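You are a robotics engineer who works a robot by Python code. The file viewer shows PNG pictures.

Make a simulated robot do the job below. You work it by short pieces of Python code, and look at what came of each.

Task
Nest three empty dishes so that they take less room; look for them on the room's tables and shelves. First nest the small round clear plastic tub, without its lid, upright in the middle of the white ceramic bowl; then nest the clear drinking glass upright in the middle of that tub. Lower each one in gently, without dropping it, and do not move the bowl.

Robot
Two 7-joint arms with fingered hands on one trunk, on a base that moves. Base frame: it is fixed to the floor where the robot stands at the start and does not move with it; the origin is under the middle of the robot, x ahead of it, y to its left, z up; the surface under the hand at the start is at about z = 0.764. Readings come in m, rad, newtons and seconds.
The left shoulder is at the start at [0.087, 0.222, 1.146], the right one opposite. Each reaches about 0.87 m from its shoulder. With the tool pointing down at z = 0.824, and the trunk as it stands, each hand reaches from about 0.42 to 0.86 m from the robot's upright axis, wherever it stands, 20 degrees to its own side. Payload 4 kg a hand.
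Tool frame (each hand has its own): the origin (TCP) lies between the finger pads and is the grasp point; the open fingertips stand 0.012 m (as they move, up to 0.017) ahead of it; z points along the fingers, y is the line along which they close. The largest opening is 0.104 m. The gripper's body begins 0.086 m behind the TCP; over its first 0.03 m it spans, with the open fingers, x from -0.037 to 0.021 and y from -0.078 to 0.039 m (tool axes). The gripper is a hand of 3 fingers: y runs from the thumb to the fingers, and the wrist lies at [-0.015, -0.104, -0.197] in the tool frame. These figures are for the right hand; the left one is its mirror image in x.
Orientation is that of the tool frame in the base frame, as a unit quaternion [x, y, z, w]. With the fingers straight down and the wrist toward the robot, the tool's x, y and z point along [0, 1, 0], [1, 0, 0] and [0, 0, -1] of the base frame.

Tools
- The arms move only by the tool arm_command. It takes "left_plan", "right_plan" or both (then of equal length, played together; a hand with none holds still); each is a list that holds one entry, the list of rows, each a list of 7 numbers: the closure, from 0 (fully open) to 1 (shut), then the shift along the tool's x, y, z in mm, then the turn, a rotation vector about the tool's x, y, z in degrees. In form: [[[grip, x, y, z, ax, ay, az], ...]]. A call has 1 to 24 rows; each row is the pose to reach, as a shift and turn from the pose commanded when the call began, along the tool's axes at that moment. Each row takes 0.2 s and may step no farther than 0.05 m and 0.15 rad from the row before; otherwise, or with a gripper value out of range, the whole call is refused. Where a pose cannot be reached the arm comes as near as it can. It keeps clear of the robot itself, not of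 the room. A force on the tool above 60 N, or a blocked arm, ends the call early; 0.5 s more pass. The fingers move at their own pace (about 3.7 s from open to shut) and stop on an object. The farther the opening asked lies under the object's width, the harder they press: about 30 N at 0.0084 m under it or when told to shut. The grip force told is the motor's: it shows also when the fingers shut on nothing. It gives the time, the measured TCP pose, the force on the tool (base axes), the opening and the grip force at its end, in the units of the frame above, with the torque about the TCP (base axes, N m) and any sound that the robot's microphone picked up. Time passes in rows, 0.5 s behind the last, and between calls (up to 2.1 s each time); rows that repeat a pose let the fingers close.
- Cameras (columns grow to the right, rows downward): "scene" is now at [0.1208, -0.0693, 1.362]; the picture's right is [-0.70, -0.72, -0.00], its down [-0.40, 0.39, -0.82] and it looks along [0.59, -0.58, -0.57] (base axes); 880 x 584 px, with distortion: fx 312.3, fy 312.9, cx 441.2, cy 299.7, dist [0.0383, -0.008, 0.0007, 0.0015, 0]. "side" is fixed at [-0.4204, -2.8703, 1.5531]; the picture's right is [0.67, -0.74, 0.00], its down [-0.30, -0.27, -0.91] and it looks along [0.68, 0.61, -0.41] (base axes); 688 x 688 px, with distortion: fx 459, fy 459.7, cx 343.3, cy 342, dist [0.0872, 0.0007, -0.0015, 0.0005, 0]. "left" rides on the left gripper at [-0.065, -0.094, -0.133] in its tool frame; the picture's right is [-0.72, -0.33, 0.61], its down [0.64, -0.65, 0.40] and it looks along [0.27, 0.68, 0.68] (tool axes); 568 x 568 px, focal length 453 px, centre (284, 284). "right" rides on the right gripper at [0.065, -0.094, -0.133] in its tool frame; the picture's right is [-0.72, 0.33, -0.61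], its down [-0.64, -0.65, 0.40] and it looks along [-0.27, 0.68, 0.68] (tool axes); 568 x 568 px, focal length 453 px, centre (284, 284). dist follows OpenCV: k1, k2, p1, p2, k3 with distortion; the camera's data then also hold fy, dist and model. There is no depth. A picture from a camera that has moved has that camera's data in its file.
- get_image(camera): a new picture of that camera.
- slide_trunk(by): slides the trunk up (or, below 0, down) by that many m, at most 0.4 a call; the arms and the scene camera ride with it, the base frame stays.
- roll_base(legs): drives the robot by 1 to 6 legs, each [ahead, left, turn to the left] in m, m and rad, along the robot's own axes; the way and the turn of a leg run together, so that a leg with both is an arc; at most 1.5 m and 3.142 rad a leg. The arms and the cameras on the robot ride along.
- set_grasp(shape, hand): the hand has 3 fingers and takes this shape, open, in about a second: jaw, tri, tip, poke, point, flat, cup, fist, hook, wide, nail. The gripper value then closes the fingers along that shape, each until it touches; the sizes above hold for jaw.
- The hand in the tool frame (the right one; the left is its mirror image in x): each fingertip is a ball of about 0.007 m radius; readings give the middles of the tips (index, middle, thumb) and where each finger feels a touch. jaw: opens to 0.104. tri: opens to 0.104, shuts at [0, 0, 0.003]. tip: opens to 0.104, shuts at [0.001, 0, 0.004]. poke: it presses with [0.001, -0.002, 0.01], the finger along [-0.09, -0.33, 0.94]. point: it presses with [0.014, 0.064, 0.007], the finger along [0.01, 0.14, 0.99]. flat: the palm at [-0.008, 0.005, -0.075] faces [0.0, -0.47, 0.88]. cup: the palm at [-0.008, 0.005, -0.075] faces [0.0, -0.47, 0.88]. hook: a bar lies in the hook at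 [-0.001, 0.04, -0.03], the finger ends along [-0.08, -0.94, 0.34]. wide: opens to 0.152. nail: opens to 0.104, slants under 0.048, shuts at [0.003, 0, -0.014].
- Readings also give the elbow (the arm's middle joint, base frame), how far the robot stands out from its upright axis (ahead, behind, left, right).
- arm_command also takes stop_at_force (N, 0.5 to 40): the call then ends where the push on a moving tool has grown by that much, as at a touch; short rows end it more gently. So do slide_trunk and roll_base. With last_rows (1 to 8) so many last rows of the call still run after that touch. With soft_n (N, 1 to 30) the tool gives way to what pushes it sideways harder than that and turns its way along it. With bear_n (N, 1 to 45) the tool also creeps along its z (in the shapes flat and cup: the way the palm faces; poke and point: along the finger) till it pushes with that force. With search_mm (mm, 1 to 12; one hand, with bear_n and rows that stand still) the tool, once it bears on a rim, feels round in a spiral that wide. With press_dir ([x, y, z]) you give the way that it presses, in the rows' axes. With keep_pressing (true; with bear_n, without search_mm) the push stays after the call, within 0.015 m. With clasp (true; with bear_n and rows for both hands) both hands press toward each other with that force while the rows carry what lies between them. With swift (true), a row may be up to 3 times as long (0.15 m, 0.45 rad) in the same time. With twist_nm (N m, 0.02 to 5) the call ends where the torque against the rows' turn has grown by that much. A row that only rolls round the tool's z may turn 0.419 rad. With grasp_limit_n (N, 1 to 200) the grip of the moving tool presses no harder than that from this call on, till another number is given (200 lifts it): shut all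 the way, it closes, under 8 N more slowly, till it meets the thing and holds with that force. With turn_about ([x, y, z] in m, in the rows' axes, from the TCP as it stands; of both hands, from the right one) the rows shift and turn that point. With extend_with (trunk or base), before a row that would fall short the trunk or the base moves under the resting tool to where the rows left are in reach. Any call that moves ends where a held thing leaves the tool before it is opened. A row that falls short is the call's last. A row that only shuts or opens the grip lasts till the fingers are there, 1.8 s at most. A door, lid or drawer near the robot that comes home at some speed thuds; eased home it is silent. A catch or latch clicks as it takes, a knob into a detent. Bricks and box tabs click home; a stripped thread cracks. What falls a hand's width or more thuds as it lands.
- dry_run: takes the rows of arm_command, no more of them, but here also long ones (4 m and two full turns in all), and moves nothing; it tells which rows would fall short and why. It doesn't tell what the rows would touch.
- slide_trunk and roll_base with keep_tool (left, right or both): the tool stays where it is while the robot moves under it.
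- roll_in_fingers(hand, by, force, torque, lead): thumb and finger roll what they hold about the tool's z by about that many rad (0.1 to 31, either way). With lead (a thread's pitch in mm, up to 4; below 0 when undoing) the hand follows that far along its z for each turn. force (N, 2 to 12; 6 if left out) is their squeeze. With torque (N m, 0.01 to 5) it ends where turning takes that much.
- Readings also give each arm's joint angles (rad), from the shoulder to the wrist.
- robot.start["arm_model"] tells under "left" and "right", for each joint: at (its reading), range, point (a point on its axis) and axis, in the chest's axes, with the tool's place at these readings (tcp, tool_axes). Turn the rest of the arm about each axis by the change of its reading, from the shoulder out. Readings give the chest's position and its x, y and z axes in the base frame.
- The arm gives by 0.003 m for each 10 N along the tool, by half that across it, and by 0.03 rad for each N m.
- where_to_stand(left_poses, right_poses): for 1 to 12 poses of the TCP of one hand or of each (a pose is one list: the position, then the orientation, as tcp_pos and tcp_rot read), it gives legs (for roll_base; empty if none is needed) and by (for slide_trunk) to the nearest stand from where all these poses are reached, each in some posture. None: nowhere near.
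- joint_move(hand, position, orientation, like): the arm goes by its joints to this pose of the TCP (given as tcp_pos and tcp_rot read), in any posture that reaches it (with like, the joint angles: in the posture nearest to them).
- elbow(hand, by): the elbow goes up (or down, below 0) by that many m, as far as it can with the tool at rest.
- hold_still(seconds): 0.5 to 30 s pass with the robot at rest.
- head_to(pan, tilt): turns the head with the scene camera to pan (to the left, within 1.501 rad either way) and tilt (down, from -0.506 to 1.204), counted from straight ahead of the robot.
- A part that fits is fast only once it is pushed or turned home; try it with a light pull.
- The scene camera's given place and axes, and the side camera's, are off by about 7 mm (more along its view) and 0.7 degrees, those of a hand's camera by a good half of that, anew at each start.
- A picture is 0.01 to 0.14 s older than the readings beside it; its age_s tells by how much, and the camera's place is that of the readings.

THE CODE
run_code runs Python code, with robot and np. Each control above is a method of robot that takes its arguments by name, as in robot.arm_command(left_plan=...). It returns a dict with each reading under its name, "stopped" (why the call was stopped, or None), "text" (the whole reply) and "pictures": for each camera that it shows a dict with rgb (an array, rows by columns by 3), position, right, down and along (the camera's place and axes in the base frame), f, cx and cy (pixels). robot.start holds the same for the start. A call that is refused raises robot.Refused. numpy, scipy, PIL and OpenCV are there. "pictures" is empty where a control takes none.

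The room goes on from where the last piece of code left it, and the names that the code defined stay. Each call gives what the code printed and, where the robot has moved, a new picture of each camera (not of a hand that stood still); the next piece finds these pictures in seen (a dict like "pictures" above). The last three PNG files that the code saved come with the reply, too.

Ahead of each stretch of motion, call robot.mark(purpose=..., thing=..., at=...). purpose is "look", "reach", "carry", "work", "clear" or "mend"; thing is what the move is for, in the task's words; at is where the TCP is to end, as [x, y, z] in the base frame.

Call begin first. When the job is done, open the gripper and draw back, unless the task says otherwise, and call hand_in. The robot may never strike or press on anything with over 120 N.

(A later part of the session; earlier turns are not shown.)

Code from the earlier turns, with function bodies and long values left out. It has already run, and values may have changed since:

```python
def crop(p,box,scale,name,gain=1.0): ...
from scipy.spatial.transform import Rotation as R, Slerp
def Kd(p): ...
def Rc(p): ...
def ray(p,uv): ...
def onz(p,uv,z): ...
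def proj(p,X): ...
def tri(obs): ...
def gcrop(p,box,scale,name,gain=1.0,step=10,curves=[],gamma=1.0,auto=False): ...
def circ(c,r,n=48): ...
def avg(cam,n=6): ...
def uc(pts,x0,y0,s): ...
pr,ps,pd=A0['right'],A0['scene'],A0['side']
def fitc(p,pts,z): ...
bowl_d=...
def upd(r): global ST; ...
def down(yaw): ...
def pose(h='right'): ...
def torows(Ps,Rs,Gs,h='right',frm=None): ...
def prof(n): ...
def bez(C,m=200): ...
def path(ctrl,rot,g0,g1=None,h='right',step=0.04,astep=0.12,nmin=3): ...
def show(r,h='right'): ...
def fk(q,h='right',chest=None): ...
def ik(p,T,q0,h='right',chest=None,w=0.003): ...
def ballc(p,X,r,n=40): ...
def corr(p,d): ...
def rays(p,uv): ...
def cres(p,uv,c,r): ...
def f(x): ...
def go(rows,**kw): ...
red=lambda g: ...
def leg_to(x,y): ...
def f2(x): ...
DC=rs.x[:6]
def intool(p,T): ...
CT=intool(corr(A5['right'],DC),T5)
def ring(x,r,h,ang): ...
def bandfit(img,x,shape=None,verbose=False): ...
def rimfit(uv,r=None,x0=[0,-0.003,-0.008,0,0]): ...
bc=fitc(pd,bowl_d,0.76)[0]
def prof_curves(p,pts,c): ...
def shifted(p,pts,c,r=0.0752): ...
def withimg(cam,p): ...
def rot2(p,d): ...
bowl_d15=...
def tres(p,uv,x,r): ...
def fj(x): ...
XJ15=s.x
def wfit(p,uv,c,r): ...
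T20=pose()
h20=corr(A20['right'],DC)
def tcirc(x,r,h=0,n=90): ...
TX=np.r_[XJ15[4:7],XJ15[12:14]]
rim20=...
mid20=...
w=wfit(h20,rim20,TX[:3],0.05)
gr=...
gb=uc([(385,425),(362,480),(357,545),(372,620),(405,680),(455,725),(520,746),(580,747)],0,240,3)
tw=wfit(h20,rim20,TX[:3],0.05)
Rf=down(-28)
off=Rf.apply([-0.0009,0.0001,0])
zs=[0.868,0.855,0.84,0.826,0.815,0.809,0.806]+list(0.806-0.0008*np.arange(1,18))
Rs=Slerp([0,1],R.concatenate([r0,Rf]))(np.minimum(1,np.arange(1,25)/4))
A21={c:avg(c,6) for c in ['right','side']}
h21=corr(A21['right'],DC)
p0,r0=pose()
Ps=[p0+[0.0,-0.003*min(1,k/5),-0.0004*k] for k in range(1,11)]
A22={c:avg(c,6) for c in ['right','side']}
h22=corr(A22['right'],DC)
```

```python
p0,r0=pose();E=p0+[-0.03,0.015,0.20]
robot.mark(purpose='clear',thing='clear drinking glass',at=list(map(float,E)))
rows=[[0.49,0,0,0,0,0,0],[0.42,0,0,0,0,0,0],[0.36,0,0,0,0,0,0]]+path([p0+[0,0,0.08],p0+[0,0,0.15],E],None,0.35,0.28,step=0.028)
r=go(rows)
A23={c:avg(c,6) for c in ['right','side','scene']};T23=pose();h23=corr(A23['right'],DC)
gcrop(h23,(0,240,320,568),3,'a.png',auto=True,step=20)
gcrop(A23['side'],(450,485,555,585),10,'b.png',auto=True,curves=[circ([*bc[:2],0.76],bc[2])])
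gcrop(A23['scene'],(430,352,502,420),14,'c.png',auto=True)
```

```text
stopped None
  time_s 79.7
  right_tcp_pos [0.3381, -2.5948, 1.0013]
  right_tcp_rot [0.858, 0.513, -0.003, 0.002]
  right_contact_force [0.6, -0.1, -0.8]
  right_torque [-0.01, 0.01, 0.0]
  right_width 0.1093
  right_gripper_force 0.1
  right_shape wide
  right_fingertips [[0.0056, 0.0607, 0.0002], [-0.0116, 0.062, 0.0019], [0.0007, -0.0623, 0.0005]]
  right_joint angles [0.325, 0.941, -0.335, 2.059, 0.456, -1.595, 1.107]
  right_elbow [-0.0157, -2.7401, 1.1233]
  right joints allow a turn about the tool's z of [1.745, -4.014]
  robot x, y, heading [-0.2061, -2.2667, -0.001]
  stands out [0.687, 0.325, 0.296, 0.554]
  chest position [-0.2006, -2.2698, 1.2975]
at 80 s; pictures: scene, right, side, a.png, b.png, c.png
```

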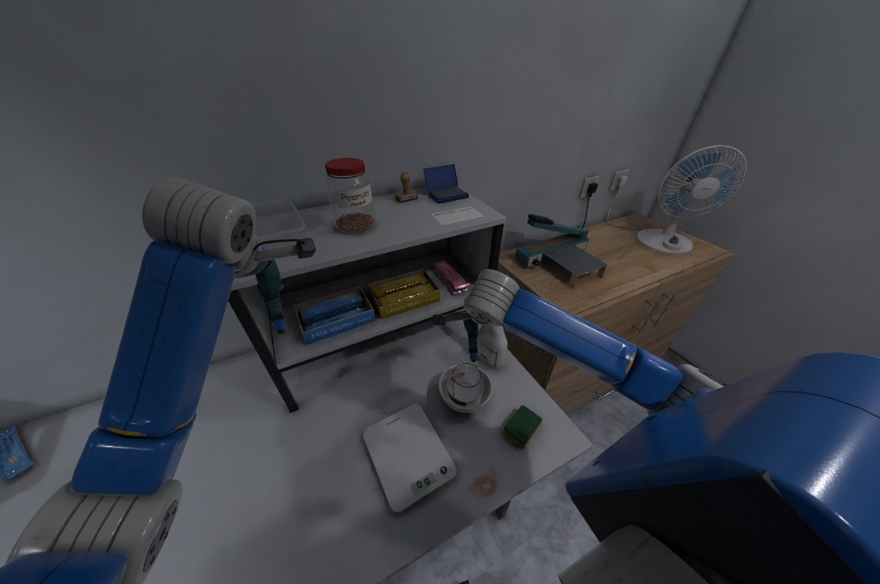

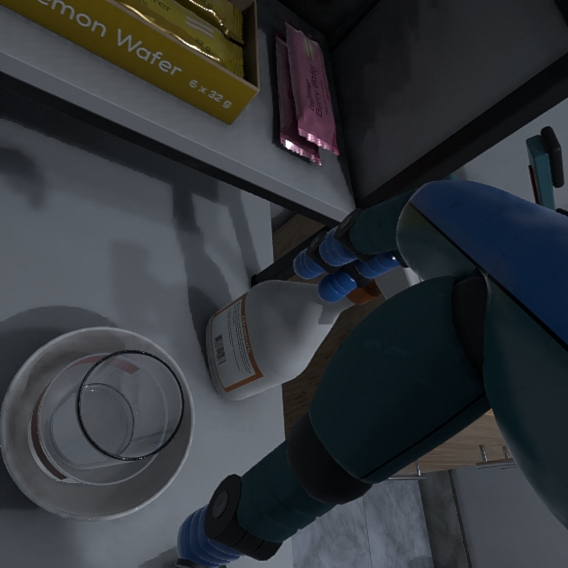

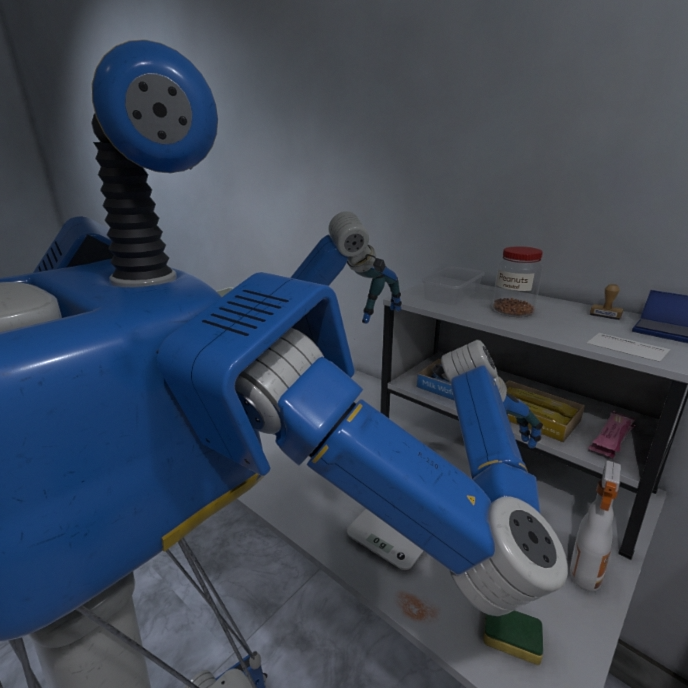

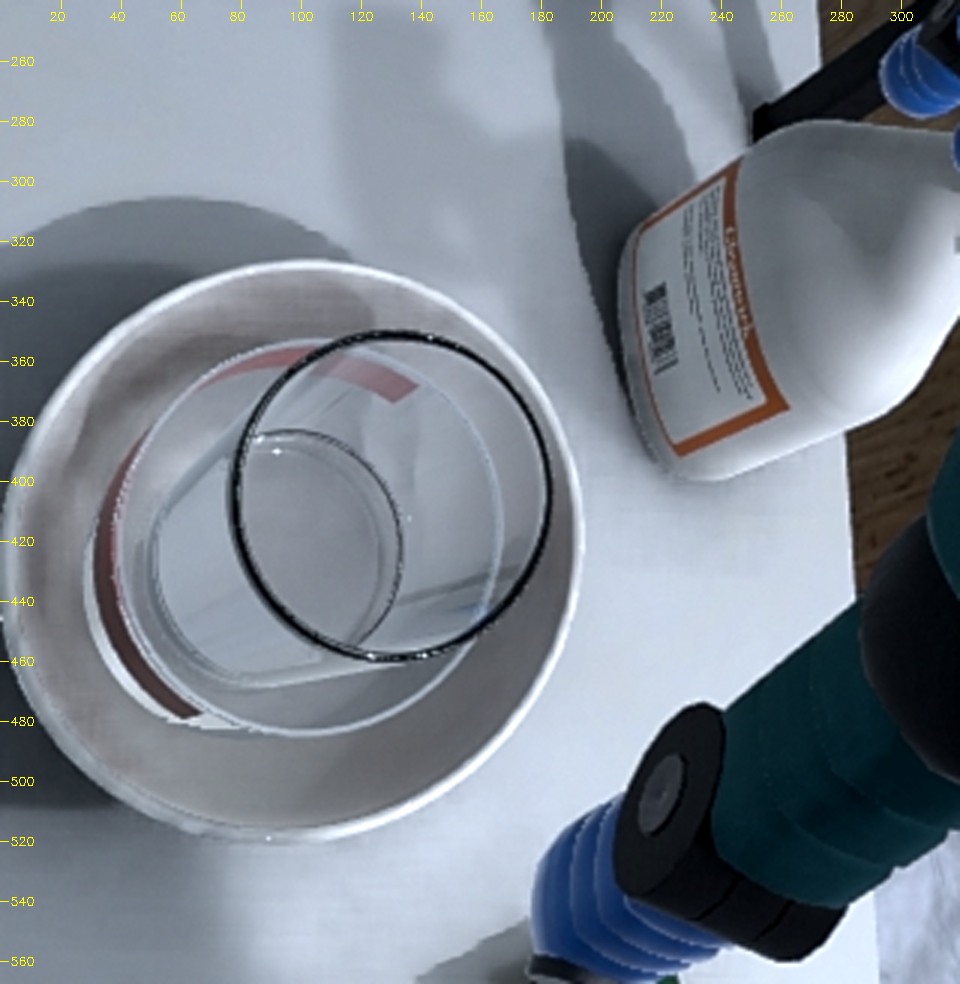

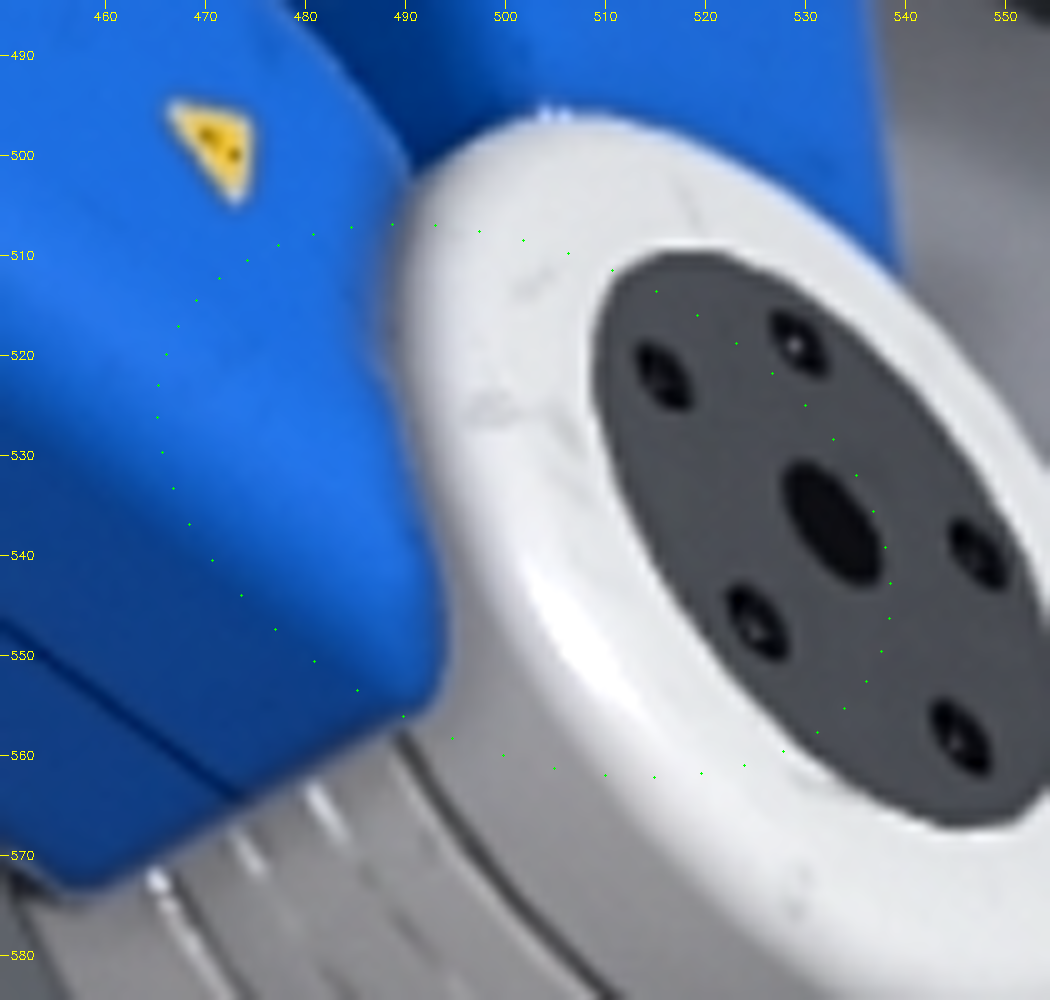

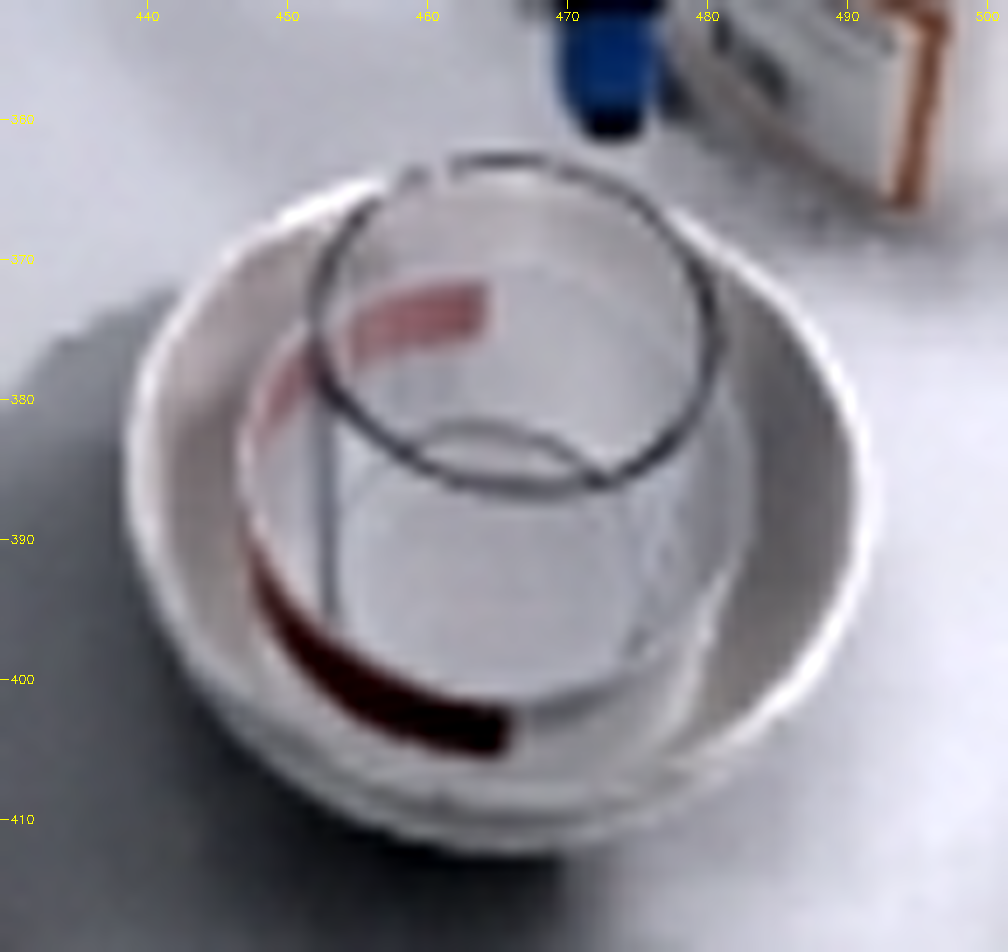

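```python
U=lambda p:uc(p,0,240,3)
b_=fitc(h23,U([(300,265),(200,285),(110,345),(45,430),(12,530),(17,640),(70,745),(160,815),(268,838),(380,820),(480,755),(550,660),(579,540),(555,425),(490,335),(400,280)]),0.768)
t_=fitc(h23,U([(300,344),(230,360),(160,415),(122,490),(120,580),(155,665),(225,720),(300,734),(380,717),(450,668),(490,590),(499,520),(475,440)]),0.769)
g_=fitc(h23,U([(390,334),(320,350),(265,400),(238,470),(240,550),(280,618),(340,652),(400,658),(470,633),(525,575),(548,490),(530,415),(470,353)]),0.811)
gb_=fitc(h23,U([(155,510),(148,565),(160,620),(195,668),(245,687)]),0.722)
print('bowl',b_,'\ntub',t_,'\nglass rim',g_,'\nglass base',gb_)
print('glass lean deg',np.degrees(np.linalg.norm(g_[0][:2]-gb_[0][:2])/0.089))
print('bowl shift (side camera)',fitc(pd,bowl_d15,0.768)[0]-fitc(pd,bowl_d,0.768)[0])
```

```text
bowl (array([ 0.3695, -2.6093,  0.073 ]), np.float64(0.0004)) 
tub (array([ 0.369 , -2.6074,  0.0498]), np.float64(0.0005)) 
glass rim (array([ 0.3705, -2.6115,  0.0391]), np.float64(0.0005)) 
glass base (array([ 0.3732, -2.6147,  0.039 ]), np.float64(0.0004))
glass lean deg 2.6684629579330057
bowl shift (side camera) [-0.0013  0.0011 -0.    ]
at 80 s; pictures: none, as the robot has not moved
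```

Request:
hand_in()

```text
Handed in.
```

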